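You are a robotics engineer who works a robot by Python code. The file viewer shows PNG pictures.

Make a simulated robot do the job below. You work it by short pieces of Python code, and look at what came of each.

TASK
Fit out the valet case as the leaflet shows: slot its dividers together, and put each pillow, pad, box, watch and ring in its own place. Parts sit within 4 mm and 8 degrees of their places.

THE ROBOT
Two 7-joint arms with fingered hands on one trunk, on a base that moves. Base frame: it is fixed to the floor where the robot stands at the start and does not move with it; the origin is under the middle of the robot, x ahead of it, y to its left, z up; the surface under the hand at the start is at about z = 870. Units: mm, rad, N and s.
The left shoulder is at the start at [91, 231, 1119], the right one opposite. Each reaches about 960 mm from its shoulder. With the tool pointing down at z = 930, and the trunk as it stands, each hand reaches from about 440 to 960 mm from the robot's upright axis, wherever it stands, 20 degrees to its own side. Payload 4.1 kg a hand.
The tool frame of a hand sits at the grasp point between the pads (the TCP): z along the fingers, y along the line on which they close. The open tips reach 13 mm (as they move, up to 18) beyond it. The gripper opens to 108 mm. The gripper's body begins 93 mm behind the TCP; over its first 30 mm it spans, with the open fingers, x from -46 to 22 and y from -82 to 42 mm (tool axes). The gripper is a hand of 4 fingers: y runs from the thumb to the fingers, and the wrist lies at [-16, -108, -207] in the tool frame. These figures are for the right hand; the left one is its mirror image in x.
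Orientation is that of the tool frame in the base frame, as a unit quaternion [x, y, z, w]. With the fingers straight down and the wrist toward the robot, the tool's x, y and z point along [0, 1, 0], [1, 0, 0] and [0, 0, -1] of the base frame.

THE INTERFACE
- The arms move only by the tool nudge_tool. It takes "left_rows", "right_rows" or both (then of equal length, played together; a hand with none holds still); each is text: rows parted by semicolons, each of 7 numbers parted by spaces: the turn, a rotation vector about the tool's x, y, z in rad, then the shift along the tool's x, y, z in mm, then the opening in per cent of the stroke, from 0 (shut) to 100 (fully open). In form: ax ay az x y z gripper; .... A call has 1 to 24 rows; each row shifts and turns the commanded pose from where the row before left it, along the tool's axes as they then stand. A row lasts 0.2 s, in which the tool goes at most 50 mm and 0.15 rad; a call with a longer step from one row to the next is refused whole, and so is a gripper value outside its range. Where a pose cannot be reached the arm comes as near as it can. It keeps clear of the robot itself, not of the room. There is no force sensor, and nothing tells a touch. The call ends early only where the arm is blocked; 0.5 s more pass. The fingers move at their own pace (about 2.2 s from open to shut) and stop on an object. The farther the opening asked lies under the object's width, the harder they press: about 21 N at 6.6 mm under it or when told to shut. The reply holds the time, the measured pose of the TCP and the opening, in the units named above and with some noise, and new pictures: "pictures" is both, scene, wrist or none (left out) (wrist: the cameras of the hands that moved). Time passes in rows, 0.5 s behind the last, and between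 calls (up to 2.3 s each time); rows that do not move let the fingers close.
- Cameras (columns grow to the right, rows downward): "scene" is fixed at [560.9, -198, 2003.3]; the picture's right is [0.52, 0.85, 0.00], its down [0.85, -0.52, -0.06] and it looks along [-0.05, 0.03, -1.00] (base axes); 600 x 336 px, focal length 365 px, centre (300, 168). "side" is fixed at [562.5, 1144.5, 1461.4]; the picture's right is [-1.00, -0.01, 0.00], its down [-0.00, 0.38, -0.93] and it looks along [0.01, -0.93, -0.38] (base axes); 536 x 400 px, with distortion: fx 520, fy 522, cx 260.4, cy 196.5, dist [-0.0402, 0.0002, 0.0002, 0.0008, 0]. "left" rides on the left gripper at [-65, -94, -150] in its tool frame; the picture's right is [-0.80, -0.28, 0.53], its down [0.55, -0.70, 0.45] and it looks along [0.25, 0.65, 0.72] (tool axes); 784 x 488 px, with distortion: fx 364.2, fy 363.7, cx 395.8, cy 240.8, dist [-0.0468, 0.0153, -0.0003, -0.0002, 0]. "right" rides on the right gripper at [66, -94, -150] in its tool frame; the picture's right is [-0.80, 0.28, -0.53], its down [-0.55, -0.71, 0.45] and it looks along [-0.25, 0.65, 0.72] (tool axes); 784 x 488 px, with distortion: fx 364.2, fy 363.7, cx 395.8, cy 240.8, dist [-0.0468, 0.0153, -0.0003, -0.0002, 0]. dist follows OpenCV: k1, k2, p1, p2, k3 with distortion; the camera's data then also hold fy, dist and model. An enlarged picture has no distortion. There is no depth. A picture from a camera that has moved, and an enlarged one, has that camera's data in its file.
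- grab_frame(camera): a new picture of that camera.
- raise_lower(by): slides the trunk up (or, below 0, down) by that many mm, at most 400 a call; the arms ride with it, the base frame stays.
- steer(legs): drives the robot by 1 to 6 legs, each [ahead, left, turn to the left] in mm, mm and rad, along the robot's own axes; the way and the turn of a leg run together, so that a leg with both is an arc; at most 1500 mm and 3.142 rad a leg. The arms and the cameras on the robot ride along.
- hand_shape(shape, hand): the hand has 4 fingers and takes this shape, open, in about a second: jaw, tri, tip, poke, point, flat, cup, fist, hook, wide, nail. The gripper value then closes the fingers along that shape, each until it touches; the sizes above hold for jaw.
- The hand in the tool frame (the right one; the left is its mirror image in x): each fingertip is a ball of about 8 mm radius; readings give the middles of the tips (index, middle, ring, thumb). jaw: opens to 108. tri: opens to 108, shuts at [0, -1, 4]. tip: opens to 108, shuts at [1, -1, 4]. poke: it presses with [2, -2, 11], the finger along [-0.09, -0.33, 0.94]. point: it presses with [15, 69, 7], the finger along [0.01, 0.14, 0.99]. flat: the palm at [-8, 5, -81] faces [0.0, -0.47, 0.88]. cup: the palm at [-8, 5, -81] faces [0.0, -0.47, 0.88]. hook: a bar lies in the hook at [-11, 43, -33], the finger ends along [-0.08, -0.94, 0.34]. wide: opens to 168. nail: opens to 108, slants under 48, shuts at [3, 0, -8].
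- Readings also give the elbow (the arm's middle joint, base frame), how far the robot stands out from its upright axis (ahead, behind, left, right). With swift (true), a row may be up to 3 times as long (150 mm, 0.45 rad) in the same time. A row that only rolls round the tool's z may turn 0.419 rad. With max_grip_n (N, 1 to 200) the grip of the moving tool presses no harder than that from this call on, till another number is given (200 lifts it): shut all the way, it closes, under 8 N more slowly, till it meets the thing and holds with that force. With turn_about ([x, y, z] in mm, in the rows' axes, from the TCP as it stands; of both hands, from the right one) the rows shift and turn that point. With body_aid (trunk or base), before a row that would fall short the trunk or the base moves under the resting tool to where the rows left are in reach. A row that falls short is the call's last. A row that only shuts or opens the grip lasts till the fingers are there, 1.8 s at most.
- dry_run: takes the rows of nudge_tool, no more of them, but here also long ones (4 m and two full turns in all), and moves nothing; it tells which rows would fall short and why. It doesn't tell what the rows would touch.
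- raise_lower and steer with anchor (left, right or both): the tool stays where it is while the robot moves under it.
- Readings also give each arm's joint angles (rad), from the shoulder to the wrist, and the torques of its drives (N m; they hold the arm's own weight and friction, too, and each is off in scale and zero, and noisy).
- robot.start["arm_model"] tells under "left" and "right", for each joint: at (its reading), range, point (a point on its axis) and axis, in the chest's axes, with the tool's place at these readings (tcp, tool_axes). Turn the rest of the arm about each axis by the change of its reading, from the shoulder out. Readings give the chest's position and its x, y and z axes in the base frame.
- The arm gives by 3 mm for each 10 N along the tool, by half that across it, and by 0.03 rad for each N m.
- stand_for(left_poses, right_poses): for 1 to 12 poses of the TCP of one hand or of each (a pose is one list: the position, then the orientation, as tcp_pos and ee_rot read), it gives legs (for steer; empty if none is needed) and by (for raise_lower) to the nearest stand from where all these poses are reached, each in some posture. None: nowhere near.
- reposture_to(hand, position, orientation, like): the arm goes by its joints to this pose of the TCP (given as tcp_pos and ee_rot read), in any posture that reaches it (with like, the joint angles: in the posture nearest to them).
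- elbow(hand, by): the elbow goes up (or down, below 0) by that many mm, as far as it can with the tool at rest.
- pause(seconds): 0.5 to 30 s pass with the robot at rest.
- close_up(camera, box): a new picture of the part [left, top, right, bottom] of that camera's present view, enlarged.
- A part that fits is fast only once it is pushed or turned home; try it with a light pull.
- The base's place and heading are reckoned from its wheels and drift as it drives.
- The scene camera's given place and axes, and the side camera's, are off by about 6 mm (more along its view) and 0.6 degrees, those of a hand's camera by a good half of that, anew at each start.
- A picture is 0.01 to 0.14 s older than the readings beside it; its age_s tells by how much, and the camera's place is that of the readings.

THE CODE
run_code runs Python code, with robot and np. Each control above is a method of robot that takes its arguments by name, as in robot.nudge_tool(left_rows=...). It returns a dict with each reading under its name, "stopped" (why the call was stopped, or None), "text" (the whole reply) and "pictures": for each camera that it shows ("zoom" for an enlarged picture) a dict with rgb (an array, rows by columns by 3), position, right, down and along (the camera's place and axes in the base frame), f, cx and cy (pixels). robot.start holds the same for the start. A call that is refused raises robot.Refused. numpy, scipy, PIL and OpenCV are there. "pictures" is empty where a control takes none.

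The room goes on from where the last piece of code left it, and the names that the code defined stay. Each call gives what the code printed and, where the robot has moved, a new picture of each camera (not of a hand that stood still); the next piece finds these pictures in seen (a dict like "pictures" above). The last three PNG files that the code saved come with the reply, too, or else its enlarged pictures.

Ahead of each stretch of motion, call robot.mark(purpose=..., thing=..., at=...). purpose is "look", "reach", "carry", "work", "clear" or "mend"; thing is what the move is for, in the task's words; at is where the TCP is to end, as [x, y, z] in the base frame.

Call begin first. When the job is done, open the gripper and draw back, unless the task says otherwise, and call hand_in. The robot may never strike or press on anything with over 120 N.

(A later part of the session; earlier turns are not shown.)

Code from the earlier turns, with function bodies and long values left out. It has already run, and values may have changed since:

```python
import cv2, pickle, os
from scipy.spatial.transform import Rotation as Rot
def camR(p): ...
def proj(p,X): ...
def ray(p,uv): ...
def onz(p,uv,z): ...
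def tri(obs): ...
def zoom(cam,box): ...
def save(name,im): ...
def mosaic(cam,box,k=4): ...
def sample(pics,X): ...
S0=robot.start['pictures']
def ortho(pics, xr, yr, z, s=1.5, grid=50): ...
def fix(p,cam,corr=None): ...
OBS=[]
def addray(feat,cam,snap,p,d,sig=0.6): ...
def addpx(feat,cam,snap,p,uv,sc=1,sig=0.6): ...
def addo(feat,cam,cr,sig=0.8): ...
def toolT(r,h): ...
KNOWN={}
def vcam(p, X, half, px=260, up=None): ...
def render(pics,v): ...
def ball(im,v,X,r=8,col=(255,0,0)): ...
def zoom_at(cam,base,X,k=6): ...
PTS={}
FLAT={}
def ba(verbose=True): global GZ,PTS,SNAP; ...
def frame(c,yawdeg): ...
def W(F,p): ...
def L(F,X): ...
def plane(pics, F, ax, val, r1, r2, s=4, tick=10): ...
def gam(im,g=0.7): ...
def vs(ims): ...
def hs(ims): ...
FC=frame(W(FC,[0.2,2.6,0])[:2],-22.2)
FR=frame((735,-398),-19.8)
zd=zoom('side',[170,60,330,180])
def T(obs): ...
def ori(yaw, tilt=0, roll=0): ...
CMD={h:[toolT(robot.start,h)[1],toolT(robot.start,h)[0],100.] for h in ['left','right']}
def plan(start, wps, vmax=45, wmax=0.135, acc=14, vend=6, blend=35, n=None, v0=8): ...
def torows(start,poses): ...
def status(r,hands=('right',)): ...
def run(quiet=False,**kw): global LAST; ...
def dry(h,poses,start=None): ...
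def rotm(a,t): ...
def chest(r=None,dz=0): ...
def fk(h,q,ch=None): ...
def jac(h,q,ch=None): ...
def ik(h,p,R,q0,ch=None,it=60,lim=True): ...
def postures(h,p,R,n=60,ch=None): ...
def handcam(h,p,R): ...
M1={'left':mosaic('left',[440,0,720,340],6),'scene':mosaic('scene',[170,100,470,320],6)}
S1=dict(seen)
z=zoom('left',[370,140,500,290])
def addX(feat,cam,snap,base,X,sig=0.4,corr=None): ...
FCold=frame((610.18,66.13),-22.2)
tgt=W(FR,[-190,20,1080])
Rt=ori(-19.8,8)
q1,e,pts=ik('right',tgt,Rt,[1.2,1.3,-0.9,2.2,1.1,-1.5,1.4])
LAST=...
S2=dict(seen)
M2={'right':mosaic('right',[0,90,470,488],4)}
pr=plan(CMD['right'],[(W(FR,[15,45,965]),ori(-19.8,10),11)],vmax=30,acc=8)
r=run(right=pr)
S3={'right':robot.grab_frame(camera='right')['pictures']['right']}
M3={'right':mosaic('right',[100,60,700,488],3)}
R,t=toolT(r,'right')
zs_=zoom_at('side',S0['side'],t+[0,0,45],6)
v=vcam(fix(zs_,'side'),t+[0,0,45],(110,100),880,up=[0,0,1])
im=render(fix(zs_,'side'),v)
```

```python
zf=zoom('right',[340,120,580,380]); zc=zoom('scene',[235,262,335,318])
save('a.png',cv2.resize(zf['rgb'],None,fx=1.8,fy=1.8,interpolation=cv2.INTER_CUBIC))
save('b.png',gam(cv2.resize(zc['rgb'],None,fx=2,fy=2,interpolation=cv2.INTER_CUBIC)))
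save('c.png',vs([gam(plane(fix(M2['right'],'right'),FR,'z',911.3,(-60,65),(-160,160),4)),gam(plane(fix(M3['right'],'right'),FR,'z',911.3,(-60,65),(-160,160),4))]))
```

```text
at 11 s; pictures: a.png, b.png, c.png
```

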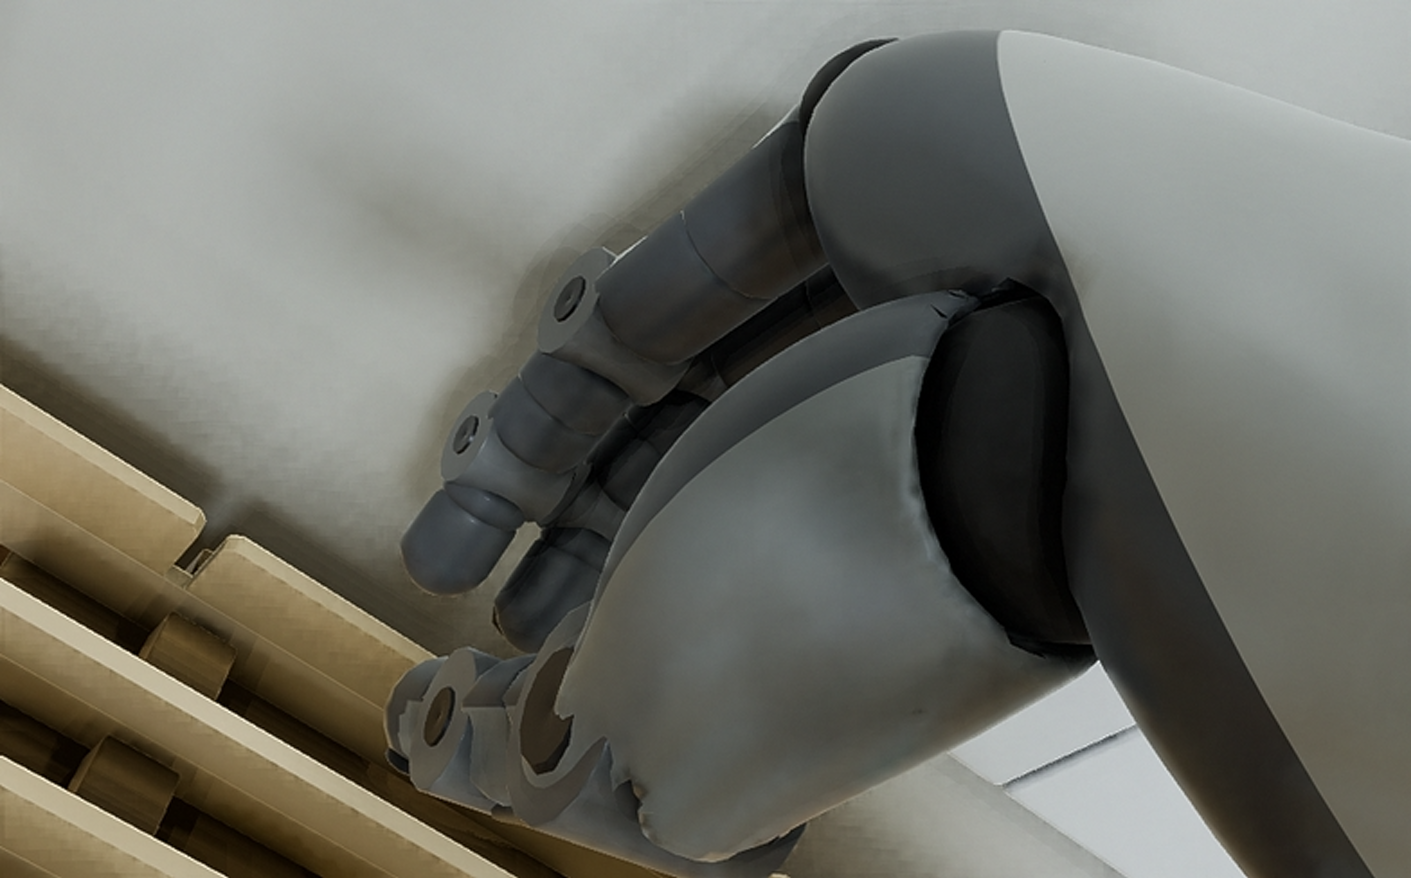

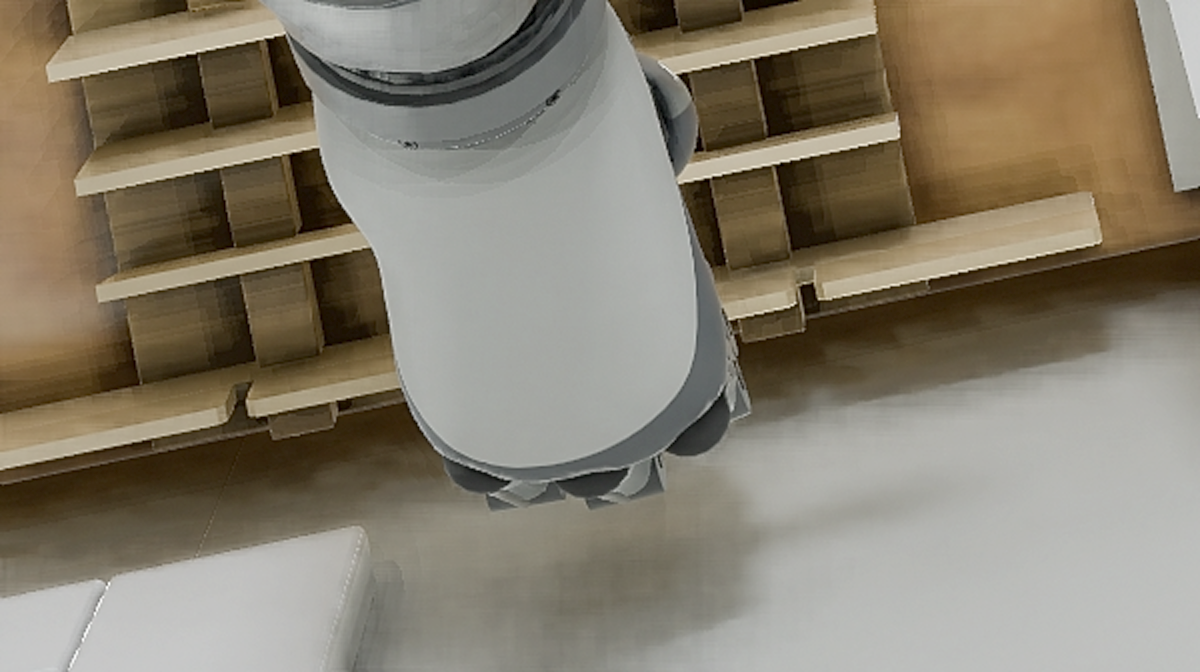

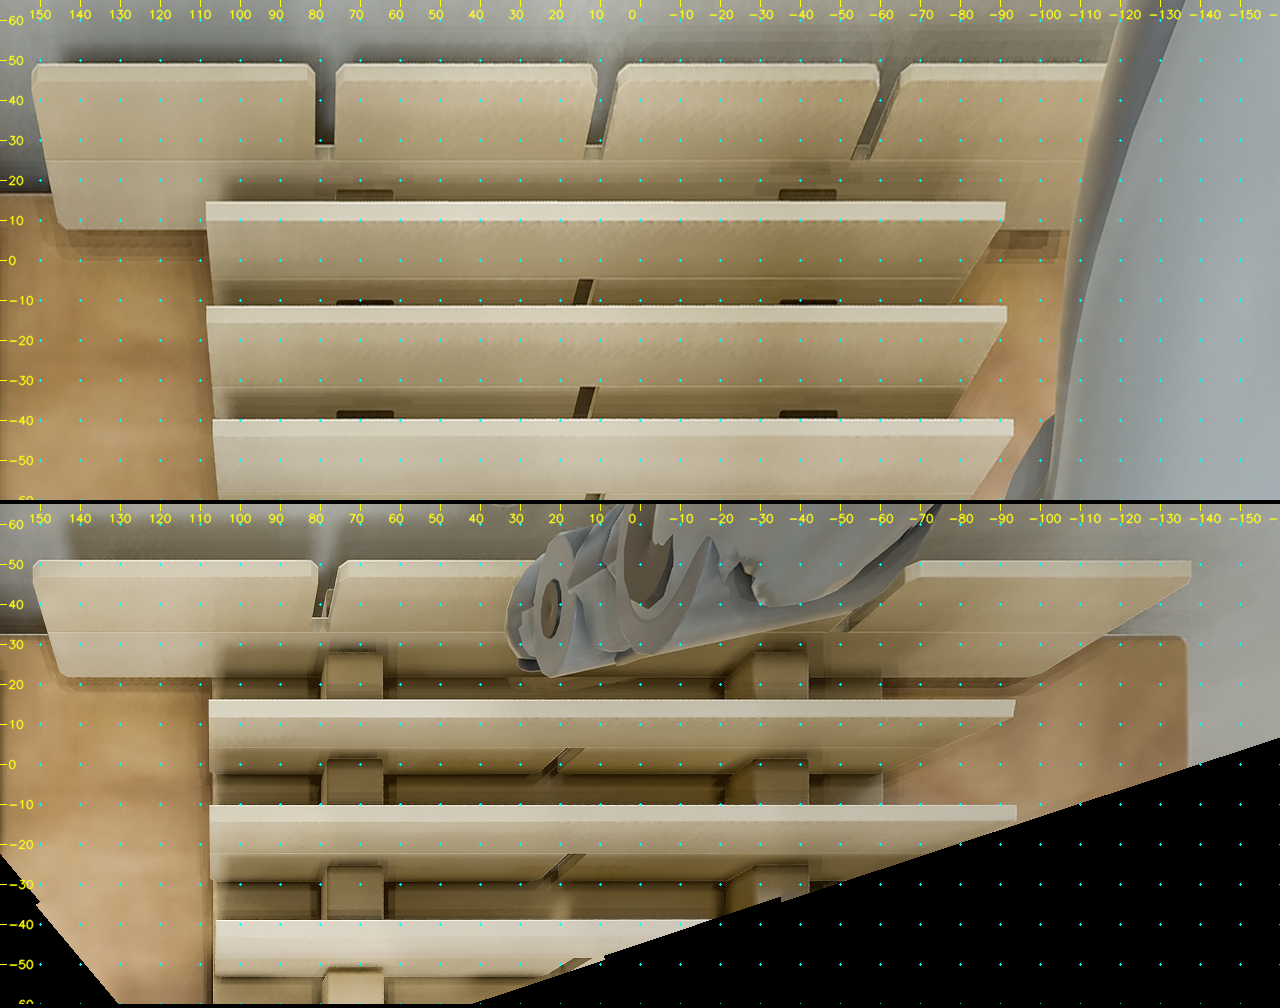

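```python
for f,p in dict(d3L=(12.3,108.4),d3R=(12.2,-91.2),d2L=(-13.6,108.3),d2R=(-13.7,-91.6),d1L=(-41.9,106.8),d1R=(-41.9,-93.3),dLn1=(47,78.7),dLn2=(47,7.9)).items(): addX(f,'right',2,S2['right'],W(FR,[*p,911.3]),0.3); FLAT[f]=('div',0)
for f,p in dict(d3L=(14,107.7),d3R=(14,-93.7),d2L=(-12.3,107.6),d2R=(-12.2,-94),d1L=(-41,106),dLn1=(48.8,78)).items(): addX(f,'right',3,S3['right'],W(FR,[*p,911.3]),0.3)
cs0=np.r_[3.18,-1.3,4.04,np.radians([-0.18,-0.25,-0.13])]; cr0=np.r_[-0.25,1.97,2.86,np.radians([-0.05,-0.1,-0.08])]
for f,p in dict(d3L=(13.3,107.8),d3R=(13.3,-91.7),d2L=(-13,107.4),d2R=(-13,-92),d1L=(-41,106),d1R=(-41,-93.5),dLn1=(47.6,77.5),dLn2=(47.6,7.2)).items(): addX(f,'scene',0,S0['scene'],W(FR,[*p,915]),0.4,cs0)
for f,p in dict(d3L=(9.6,105.3),d2L=(-16,105.3),d1L=(-44,103.8),dLn1=(44,75),dLn2=(44,5)).items(): addX(f,'right',0,S0['right'],W(FR,[*p,915]),0.4,cr0)
R,t=toolT(LAST,'right')
for n,tp in zip('imrt',LAST['right_fingertips']): KNOWN['r'+n+'3']=t+R@np.array(tp)
addpx('ri3','right',3,zf,(449,548),1.8,0.6); addpx('rm3','right',3,zf,(541,607),1.8,0.8)
for f,uv in dict(wB=(230.7,269.5),wK=(307.5,314),wR=(378,355),leaf=(131.5,275)).items(): addpx(f,'right',2,S2['right'],uv,1,1.0)
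sd=ba()
for f in PTS:
    if f[0]=='d': print(f,L(FR,PTS[f]),sd[f])
q=fix(zf,'right'); c=R.T@(q['position']-t)
for name,uv,x in [('PIP',(570,298),19.5),('DIP',(465,434),18),('thIP',(437,715),10),('thMCP',(545,722),12)]:
    d=R.T@ray(q,np.array(uv)/1.8); print(name,c+d*(x-c[0])/d[0])
q=fix(zc,'scene')
for name,uv in [('mid PIP',(640,497)),('ring PIP',(510,508)),('idx PIP',(742,417)),('MCP',(590,497))]:
    for z in [t[2]+40,t[2]+80]:
        X=onz(q,np.array(uv)/2,z); print(name,z,L(FR,X),R.T@(X-t))
# wall: the window frame's side face, back edge
for uv in [(360,527),(372,560),(358,650)]:
    d=ray(q,np.array(uv)/2)@FR['R']; c=L(FR,q['position']); print('frame',c+d*(-33.3-c[1])/d[1])
q=fix(zd,'side')
for uv in [(140,20),(165,20)]:
    d=ray(q,np.array(uv)/2)@FR['R']; c=L(FR,q['position']); print('frame side',c+d*(-33.3-c[1])/d[1])
```

```text
scene [ 2.58 -2.55  3.93] [-0.24 -0.21 -0.26] sd [2.99 3.25 1.24]
side [-1.08 -2.84 -7.73] [ 0.04 -0.06 -0.16] sd [2.   2.06 2.5 ]
left [-2.32  3.08 -3.78] [-0.12  0.04  0.1 ] sd [0.83 0.84 1.05]
right [-0.36  2.24  3.27] [ 0.19 -0.07 -0.14] sd [0.58 0.54 0.9 ]
rms 0.4770883576296714 {'dial': np.float64(925.2008246801842), 'div': np.float64(912.3736196439248), 'liner': np.float64(918.7478111671562), 'pbase': np.float64(874.9105858090986), 'peg': np.float64(922.7995483154187), 'rim': np.float64(919.9196493045583), 'ring': np.float64(878.8435534687937)}
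d3L [ 13.9  108.39 912.33] [0.71 0.56 0.93]
d3R [ 14.21 -91.47 912.37] [0.73 0.81 0.91]
d2L [-12.31 108.18 912.43] [0.67 0.55 0.92]
d2R [-11.92 -91.77 912.4 ] [0.71 0.8  0.91]
d1L [-40.63 106.6  912.39] [0.64 0.54 0.91]
d1R [-40.15 -93.4  912.37] [0.72 0.8  0.93]
dLn1 [ 48.65  78.54 912.32] [0.75 0.59 0.93]
dLn2 [ 48.72   7.7  912.37] [0.78 0.66 0.93]
PIP [ 19.5   31.29 -36.92]
DIP [ 18.    20.67 -12.17]
thIP [ 10.   -25.91 -19.99]
thMCP [ 12.   -37.48 -51.26]
mid PIP 1004.1 [  60.68   37.87 1004.1 ] [ -6.72  52.04 -31.64]
mid PIP 1044.1 [  48.85   41.66 1044.1 ] [ -2.98  47.15 -73.07]
ring PIP 1004.1 [  57.36    8.96 1004.1 ] [-35.62  48.71 -32.15]
ring PIP 1044.1 [  45.66   13.91 1044.1 ] [-30.73  43.95 -73.56]
idx PIP 1004.1 [  47.96   63.62 1004.1 ] [ 19.07  39.56 -33.84]
idx PIP 1044.1 [  36.64   66.38 1044.1 ] [ 21.76  35.17 -75.18]
MCP 1004.1 [  58.5    26.93 1004.1 ] [-17.65  49.87 -31.99]
MCP 1044.1 [  46.75   31.16 1044.1 ] [-13.48  45.06 -73.41]
frame [ 70.76 -33.3  949.33]
frame [ 81.28 -33.3  940.96]
frame [ 87.07 -33.3  985.44]
frame side [  81.42  -33.3  1246.88]
frame side [  68.53  -33.3  1247.53]
at 11 s; pictures: none, as the robot has not moved
```

```python
SL=robot.grab_frame(camera='left')['pictures']['left']
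za=zoom('left',[380,0,511,82]); zb=zoom('right',[653,90,784,172])
ims=[gam(plane(fix(za,'left'),FR,'v',-33.3,(930,1010),(40,120),6)),gam(plane(fix(zb,'right'),FR,'v',-33.3,(1040,1120),(40,120),6)),gam(plane(fix(zd,'side'),FR,'v',-33.3,(1170,1250),(40,120),6))]
save('a.png',hs(ims)); save('b.png',hs([za['rgb'],zb['rgb']]))
```

```text
at 11 s; pictures: a.png, b.png
```

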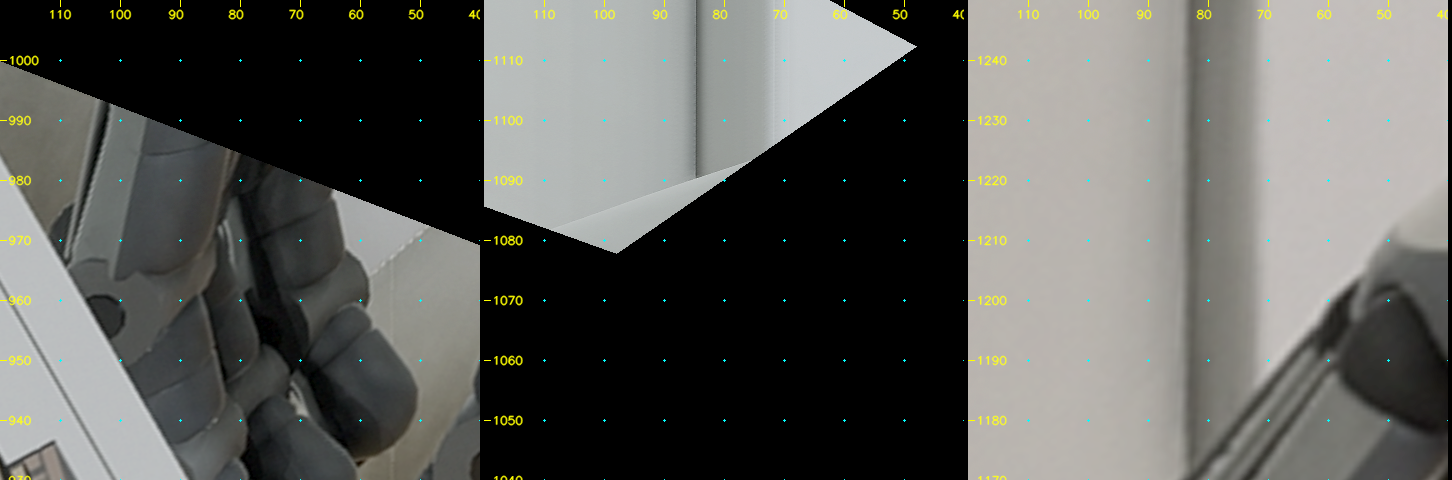

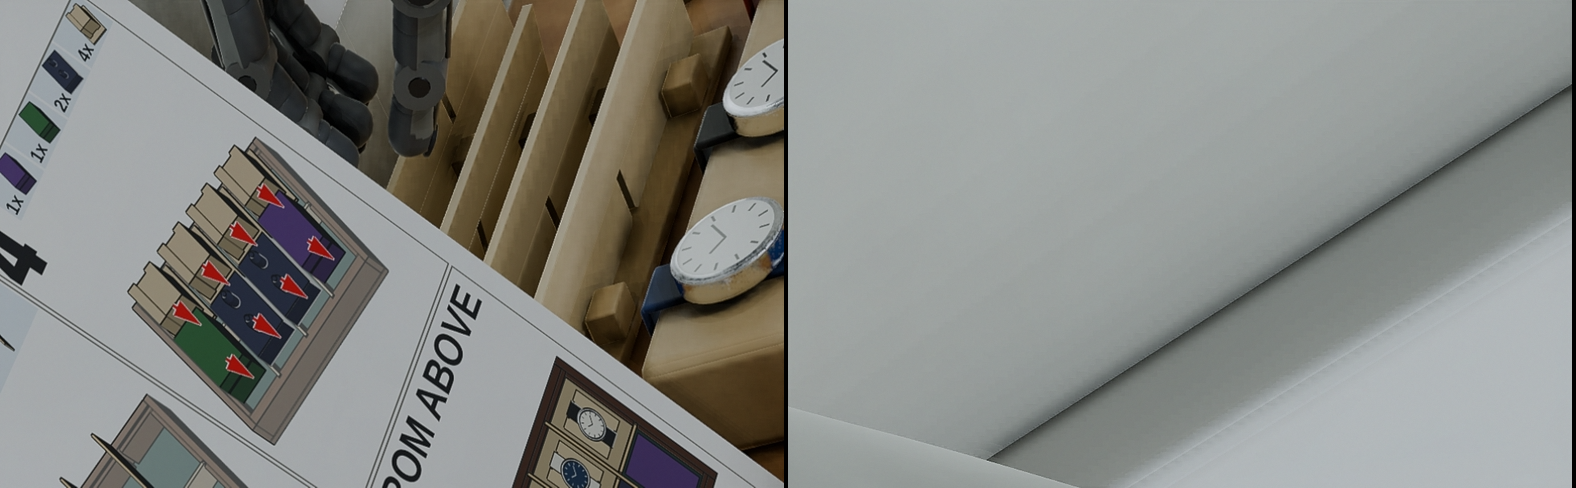

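```python
def snapR(cam='right',box=None,k=3):
    b=robot.grab_frame(camera=cam)['pictures'][cam]
    return b,(mosaic(cam,box,k) if box else [])
def tipsW(r=None,h='right'):
    r=r or LAST; R,t=toolT(r,h); return t+np.array(r[h+'_fingertips'])@R.T
robot.mark(purpose='reach',thing='long divider',at=W(FR,[45.5,124,904.5]).tolist())
pr=plan(CMD['right'],[(W(FR,[45.5,124,927]),ori(-19.8,21),11)],vmax=25,acc=7,vend=3)
print(len(pr),dry('right',pr))
r=run(right=pr)
print(L(FR,tipsW()))
S4,M4=snapR('right',[250,180,700,488],4)
save('a.png',gam(plane(fix(M4,'right'),FR,'z',912.4,(-30,85),(-20,170),6)))
zf=zoom('right',[320,220,490,390]); save('b.png',zf['rgb'])
```

```text
6 every row is in reach
right fingertips at the last pose, as now bent (base frame): [[836.0, -293.0, 928.0], [829.0, -311.0, 928.0], [824.0, -327.0, 933.0], [809.0, -293.0, 920.0]]
right t 12.6 tcp [ 820.  -297.4  928.2] err [ 0.19 -0.66  1.2 ] rot err deg [ 0.02 -0.19 -0.15] w 11.1 stopped None
   tips [[8.2, 12.9, 2.9], [-9.7, 11.8, 3.9], [-26.9, 14.5, -0.6], [0.4, -14.1, 2.4]] q [1.11, 0.939, -1.087, 1.648, 0.398, -1.283, 1.421] elbow [385.7, -473.7, 1045.2] tau [22.69, 8.1, 10.27, 1.77, -1.67, 0.84, 0.03] chest z 1094.5
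[[ 59.   131.61 930.17]
 [ 58.28 113.71 928.81]
 [ 59.13  96.5  933.96]
 [ 33.62 123.89 920.87]]
at 13 s; pictures: scene, right, side, a.png, b.png
```

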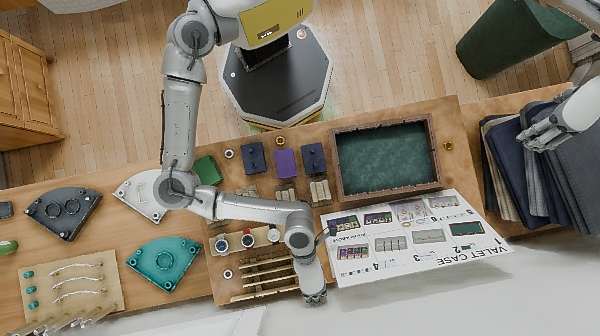

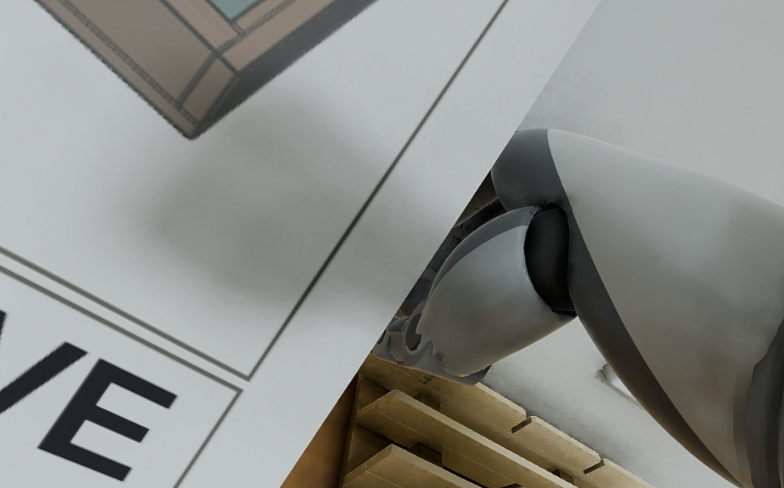

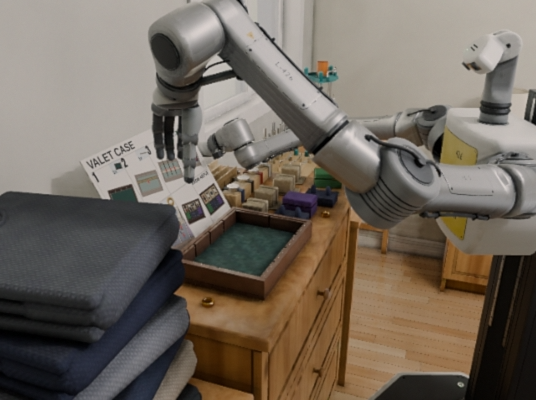

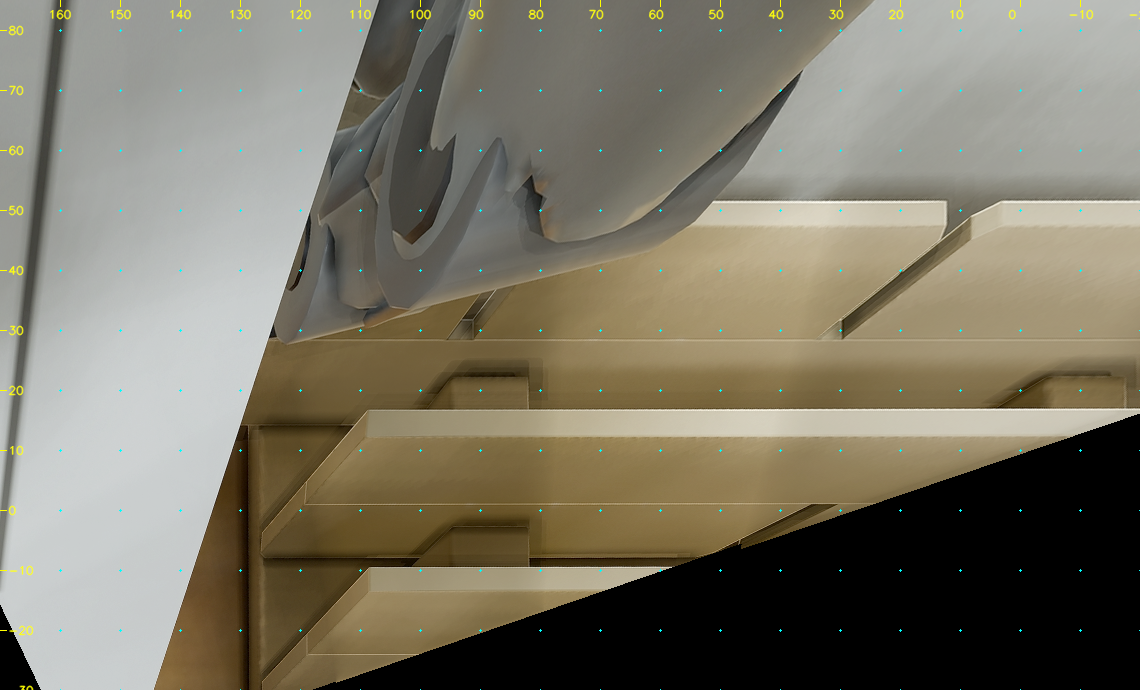

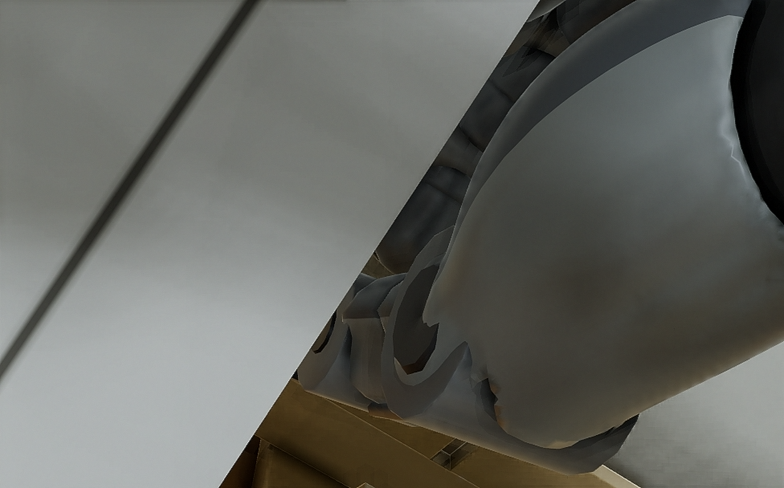

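```python
zc=zoom('scene',[275,262,375,318]); zc2=zoom('scene',[275,200,375,256])
save('a.png',gam(plane(fix(zc,'scene'),FR,'z',978,(20,110),(60,180),8)))
save('b.png',gam(cv2.resize(zc2['rgb'],None,fx=2,fy=2,interpolation=cv2.INTER_CUBIC)))
z_=zoom('side',[180,105,270,172]); save('c.png',gam(cv2.resize(z_['rgb'],None,fx=2,fy=2,interpolation=cv2.INTER_CUBIC)))
```

```text
at 13 s; pictures: a.png, b.png, c.png
```

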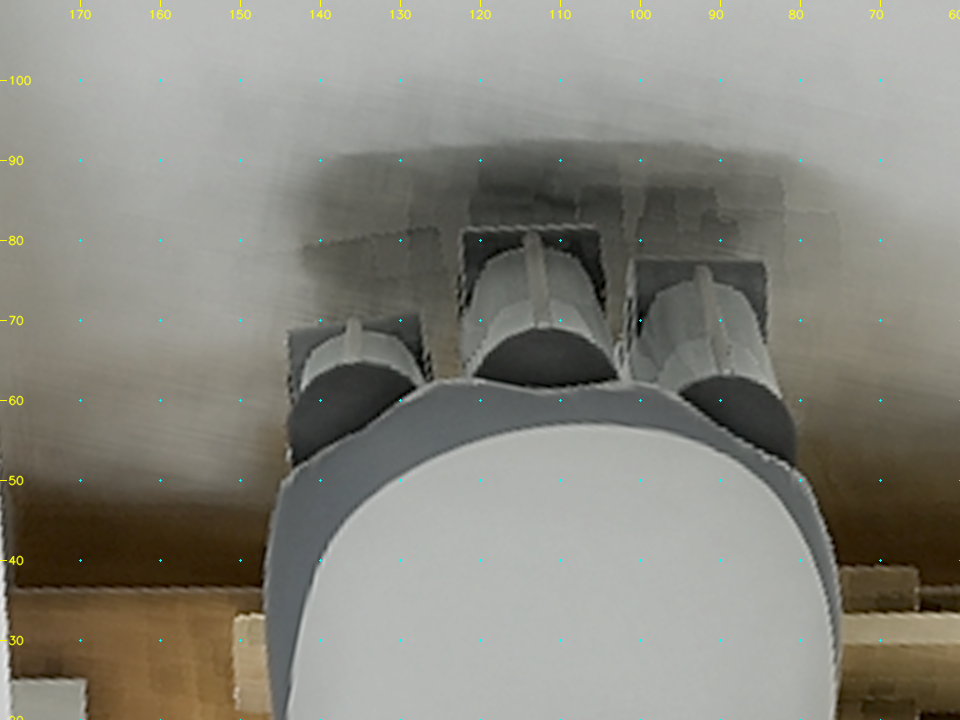

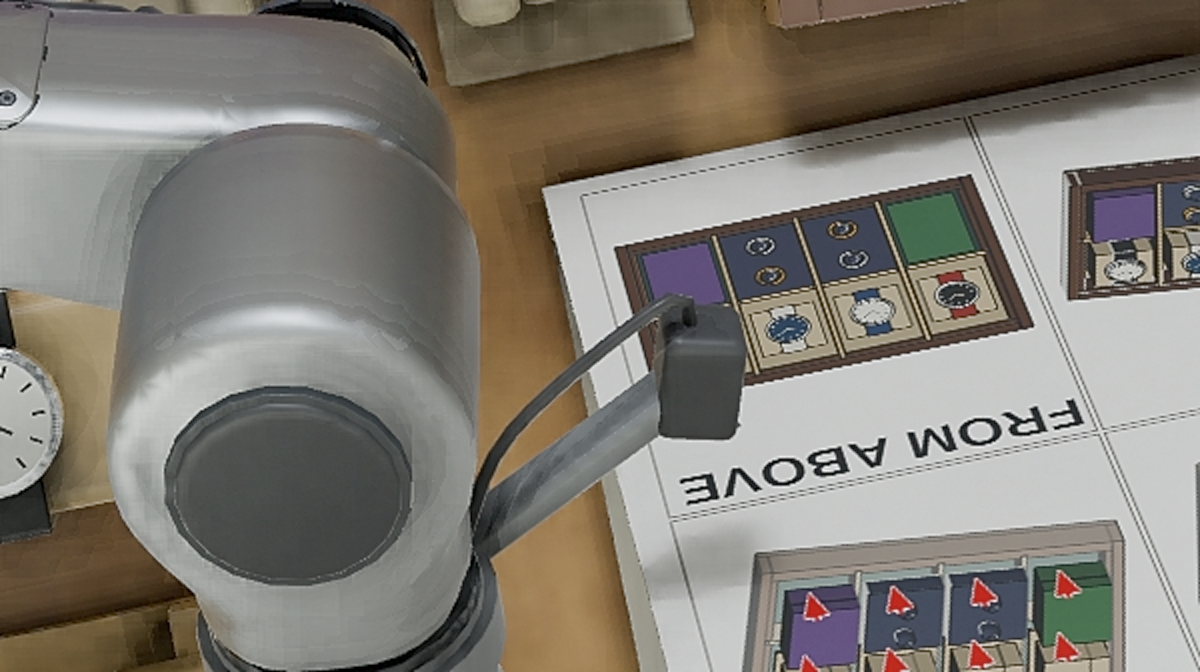

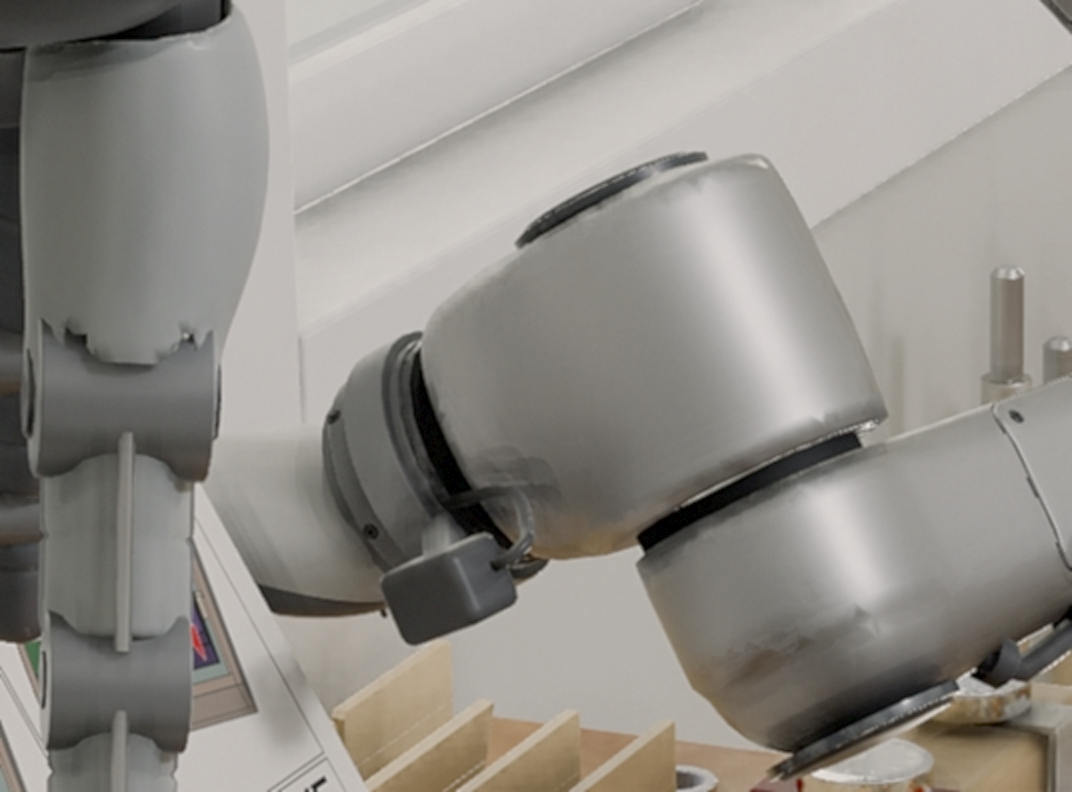

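```python
p,R,pts,axs=fk('right',LAST['right_joint angles']); off=toolT(LAST,'right')[1]-p; print(off, L(FR,pts+off), axs[5]@FR['R'])
q=fix(z_,'side')
def on_axis(q,uv,P,a):
    d=ray(q,uv); A=np.array([d,-a]).T; s=np.linalg.lstsq(A,P-q['position'],rcond=None)[0]; return s[1],np.linalg.norm(q['position']+d*s[0]-P-a*s[1])
for name,uv in [('top cap',(612,200)),('joint gap',(750,492)),('bottom cap',(865,728))]: print(name,on_axis(q,np.array(uv)/2,pts[5]+off,axs[5]))
D=np.linalg.norm(pts[5]-q['position']); print('mm per px',D/q['f']/2,'dia',np.hypot(900-640,440-560)*D/q['f']/2)
```

```text
[ 3.63 -0.73 -3.14] [[-700.71   -4.13 1091.92]
 [-658.66  -63.42 1103.6 ]
 [-554.72 -108.44 1084.7 ]
 [-299.72 -184.48 1039.51]
 [-236.43  -94.59 1031.53]
 [-130.94  108.07 1080.83]
 [ -84.    107.8  1052.16]] [ 0.51 -0.15  0.84]
top cap (np.float64(38.10239611768038), np.float64(0.9031071319754727))
joint gap (np.float64(-37.73417344311817), np.float64(0.9878540443493524))
bottom cap (np.float64(-99.49065151507631), np.float64(1.795316535718158))
mm per px 0.23697970165283802 dia 67.860659277879
at 13 s; pictures: none, as the robot has not moved
```

```python
def hold(h,g,n=1): return [[CMD[h][0],CMD[h][1],g]]*n
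def then(poses,g,n=1): return poses+[[poses[-1][0],poses[-1][1],g]]*n
pr=plan(CMD['right'],[(W(FR,[45.6,124.5,904.3]),ori(-19.8,21),11)],vmax=9,acc=4,vend=2,v0=4)
r=run(right=then(pr,0),max_grip_n=8)
print(L(FR,tipsW()))
S5,M5=snapR('right',[250,230,700,488],4)
save('a.png',gam(plane(fix(M5,'right'),FR,'z',912.4,(-10,70),(-140,130),5)))
zc=zoom('scene',[225,250,345,318])
save('b.png',gam(plane(fix(zc,'scene'),FR,'z',912.4,(-70,70),(-150,165),4)))
```

```text
right t 14.8 tcp [ 819.9 -296.7  904.4] err [-0.18 -0.39  0.1 ] rot err deg [-0.15  0.02  0.06] w 0.0 stopped None
   tips [[9.3, 8.3, 4.4], [-10.4, 7.3, 5.5], [-26.8, 8.1, 1.2], [1.0, -9.8, 4.1]] q [1.084, 0.93, -1.108, 1.637, 0.37, -1.255, 1.443] elbow [384.3, -473.9, 1031.4] tau [22.22, 9.06, 10.38, 2.75, -1.42, 0.43, 0.07] chest z 1094.8
[[ 54.88 133.38 903.25]
 [ 54.37 113.67 901.91]
 [ 53.59  97.28 906.26]
 [ 37.89 125.04 897.05]]
at 15 s; pictures: scene, right, side, a.png, b.png
```

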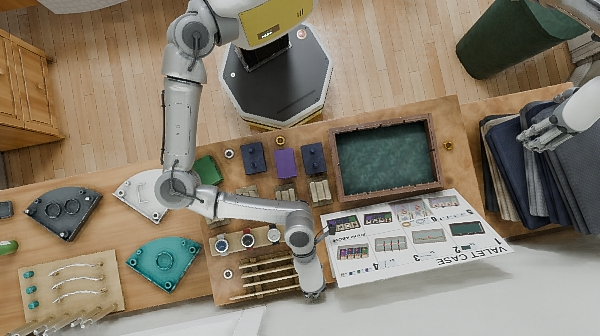

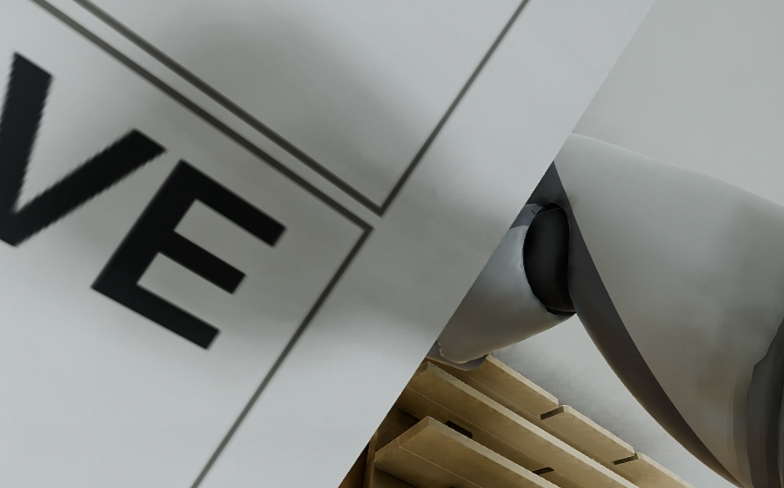

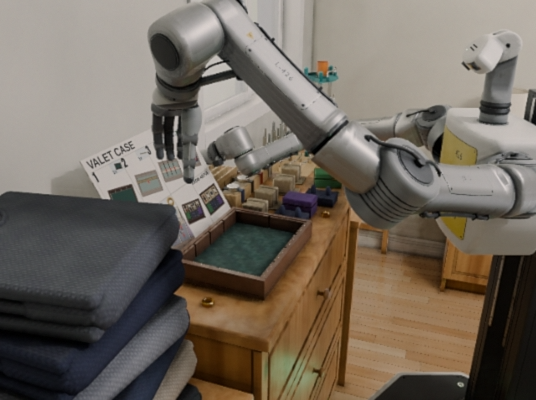

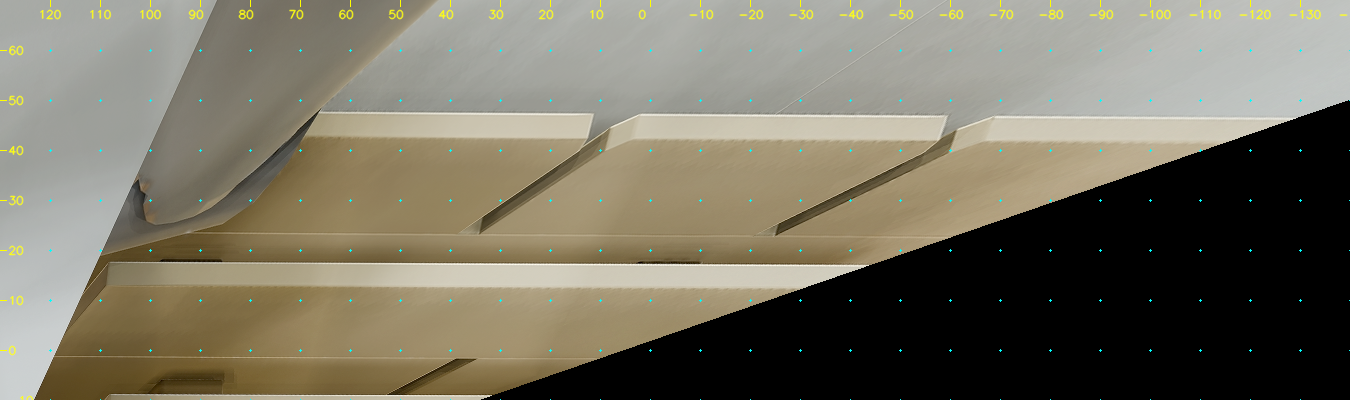

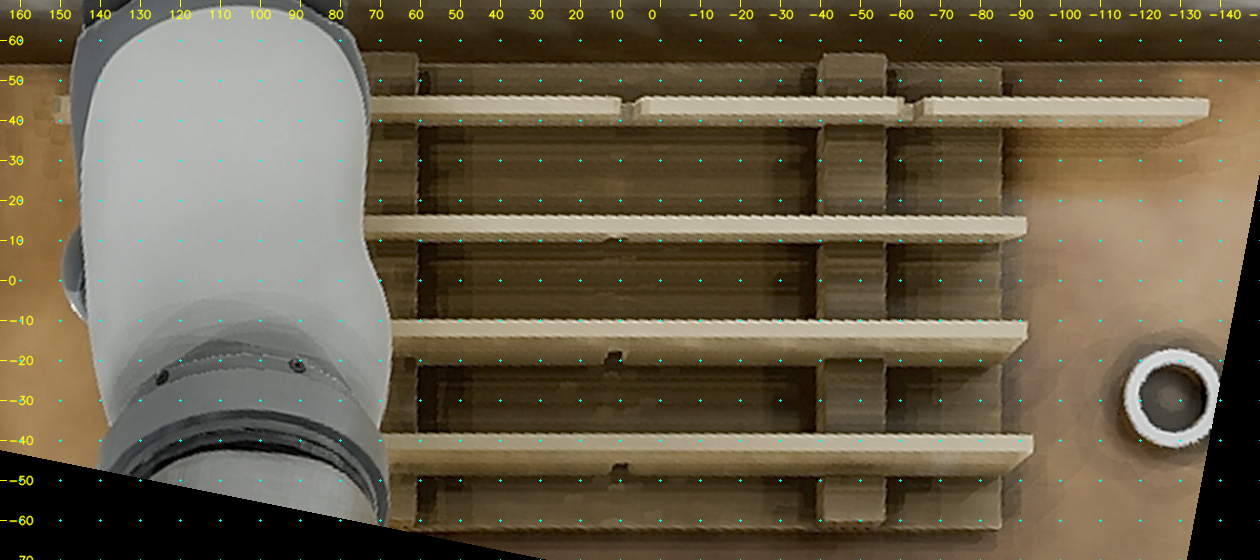

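```python
robot.mark(purpose='carry',thing='long divider',at=W(FC,[0,117,914]).tolist())
pr=plan(CMD['right'],[(W(FR,[44,124.5,911]),ori(-19.8,17.5),0,4),(W(FR,[38,124.5,930]),ori(-19.8,15),0,8)],vmax=12,acc=3,vend=3,v0=3,blend=4)
print(len(pr))
r=run(right=pr)
zc=zoom('scene',[222,250,342,318])
save('a.png',gam(plane(fix(zc,'scene'),FR,'z',912.4,(-70,70),(-150,165),4)))
z_=zoom('side',[190,125,280,192]); save('c.png',gam(cv2.resize(z_['rgb'],None,fx=1.5,fy=1.5,interpolation=cv2.INTER_CUBIC)))
```

```text
6
right t 16.6 tcp [ 812.4 -292.6  930.1] err [-0.53  1.13  0.1 ] rot err deg [ 0.02 -0.1   0.17] w 0.0 stopped None
   tips [[9.0, 7.3, 3.1], [-8.2, 6.8, 4.1], [-28.7, 7.4, 1.0], [1.4, -9.1, 4.5]] q [1.145, 0.941, -1.07, 1.644, 0.546, -1.321, 1.358] elbow [390.6, -467.9, 1051.3] tau [23.43, 8.26, 10.26, 1.95, -1.46, 0.46, 0.14] chest z 1094.8
at 17 s; pictures: scene, right, side, a.png, c.png
```

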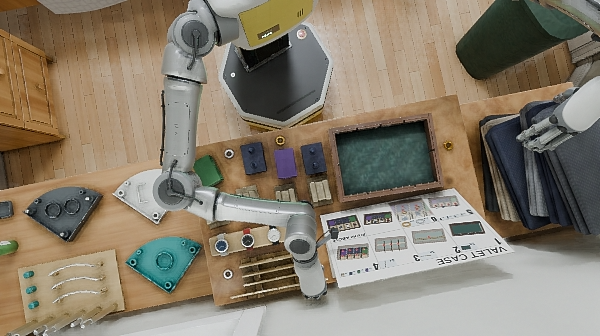

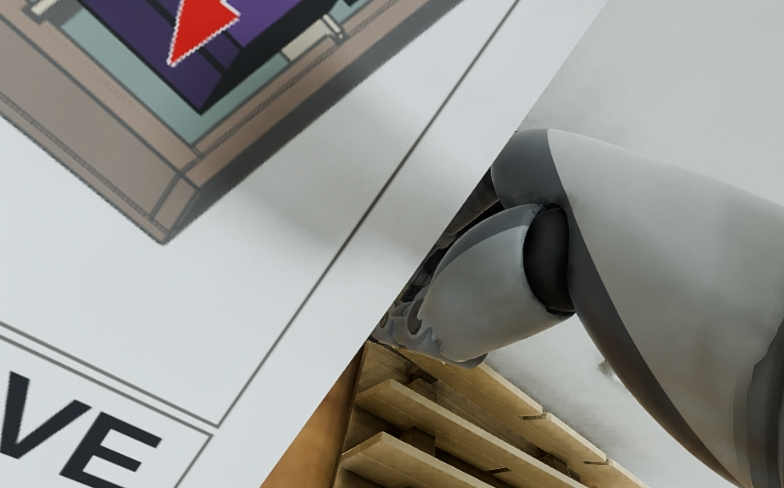

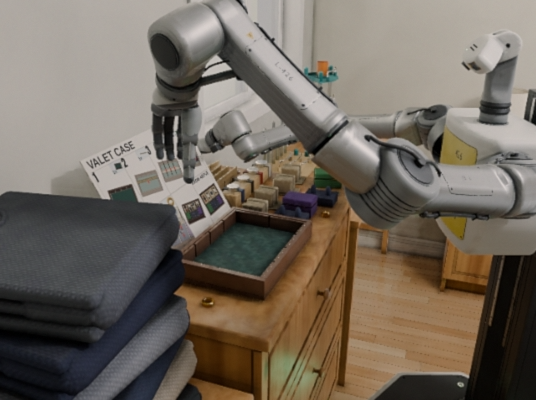

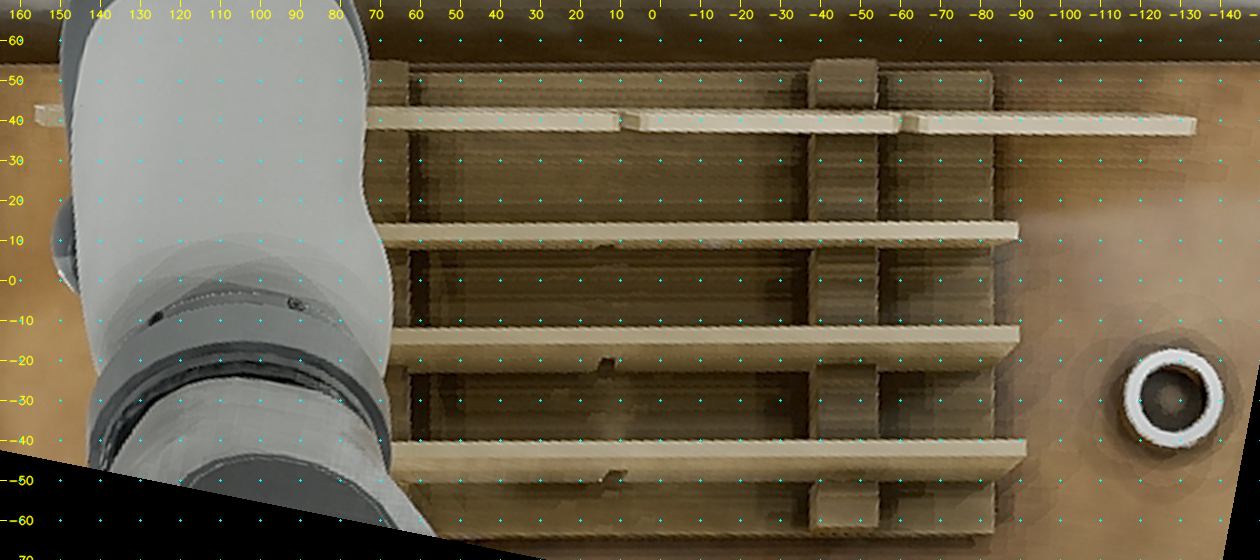

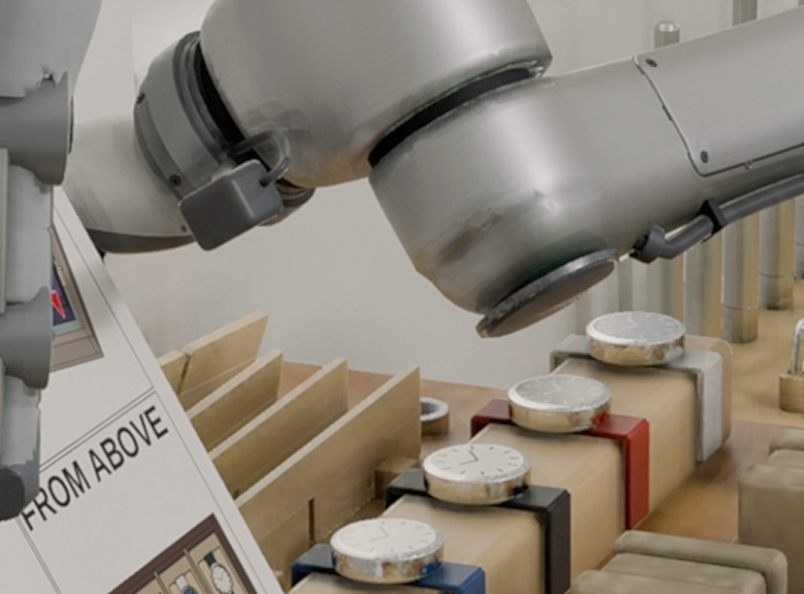

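```python
S6,M6=snapR('right',[330,300,700,488],4)
qs=fix(zc,'scene')
X,e=tri([(qs,proj(qs,W(FR,[39,-134,912.4]))),(fix(z_,'side'),np.array([263,313])/1.5)]); print('far end top',L(FR,X),e)
z2=zoom('right',[470,355,666,477]); save('a.png',cv2.resize(z2['rgb'],None,fx=1.5,fy=1.5))
R,t=toolT(LAST,'right'); FT=dict(o=t,R=R@np.array([[0,1,0],[1,0,0],[0,0,-1.]]))
save('b.png',gam(plane(fix(M6,'right'),FT,'u',-3,(-60,20),(-270,40),4)))
```

```text
far end top [  39.7  -134.27  910.83] [0.32404748641978964, 0.3240474864194029]
at 17 s; pictures: a.png, b.png
```

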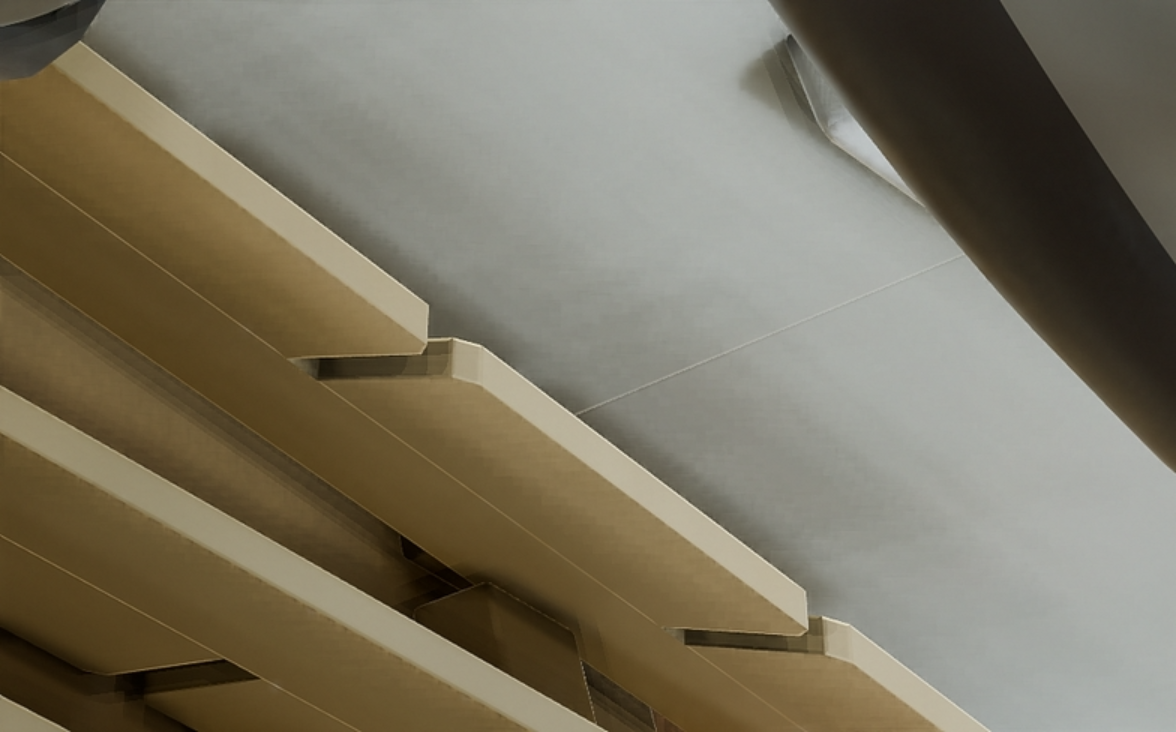

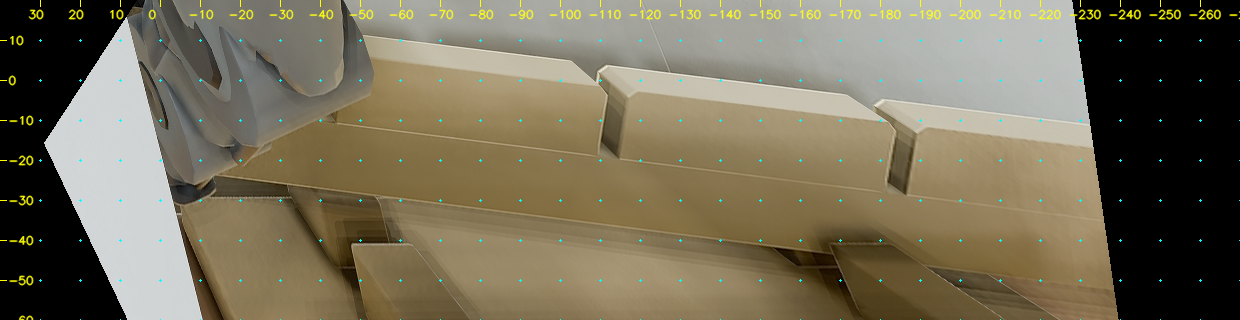

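```python
pr=hold('right',0,3)+plan(CMD['right'],[(W(FR,[36,124.5,934]),ori(-19.8,15,-7),0)],vmax=45,acc=5,vend=4,v0=4)
print(len(pr))
r=run(right=pr,max_grip_n=200)
def toolframe(r=None,h='right'):
    R,t=toolT(r or LAST,h); return dict(o=t,R=R@np.array([[0,1,0],[1,0,0],[0,0,-1.]]))
S7,M7=snapR('right',[330,280,720,488],4)
save('a.png',gam(plane(fix(M7,'right'),toolframe(),'u',-3,(-60,20),(-270,40),4)))
zc=zoom('scene',[222,250,342,318])
save('b.png',gam(plane(fix(zc,'scene'),FR,'z',912.4,(-70,70),(-150,165),4)))
z_=zoom('side',[190,125,280,192]); save('c.png',gam(cv2.resize(z_['rgb'],None,fx=1.5,fy=1.5,interpolation=cv2.INTER_CUBIC)))
```

```text
8
right t 18.8 tcp [ 810.9 -292.3  934.1] err [-0.14  0.75  0.1 ] rot err deg [-0.11 -0.17 -0.03] w 0.0 stopped None
   tips [[9.0, 7.3, 3.1], [-10.4, 6.5, 4.0], [-28.5, 5.2, 0.4], [1.6, -8.7, 3.0]] q [1.199, 0.901, -1.117, 1.609, 0.538, -1.428, 1.316] elbow [403.5, -450.4, 1060.7] tau [23.37, 7.94, 10.23, 1.66, -1.58, 0.46, 0.02] chest z 1094.8
at 19 s; pictures: scene, right, side, a.png, b.png, c.png
```

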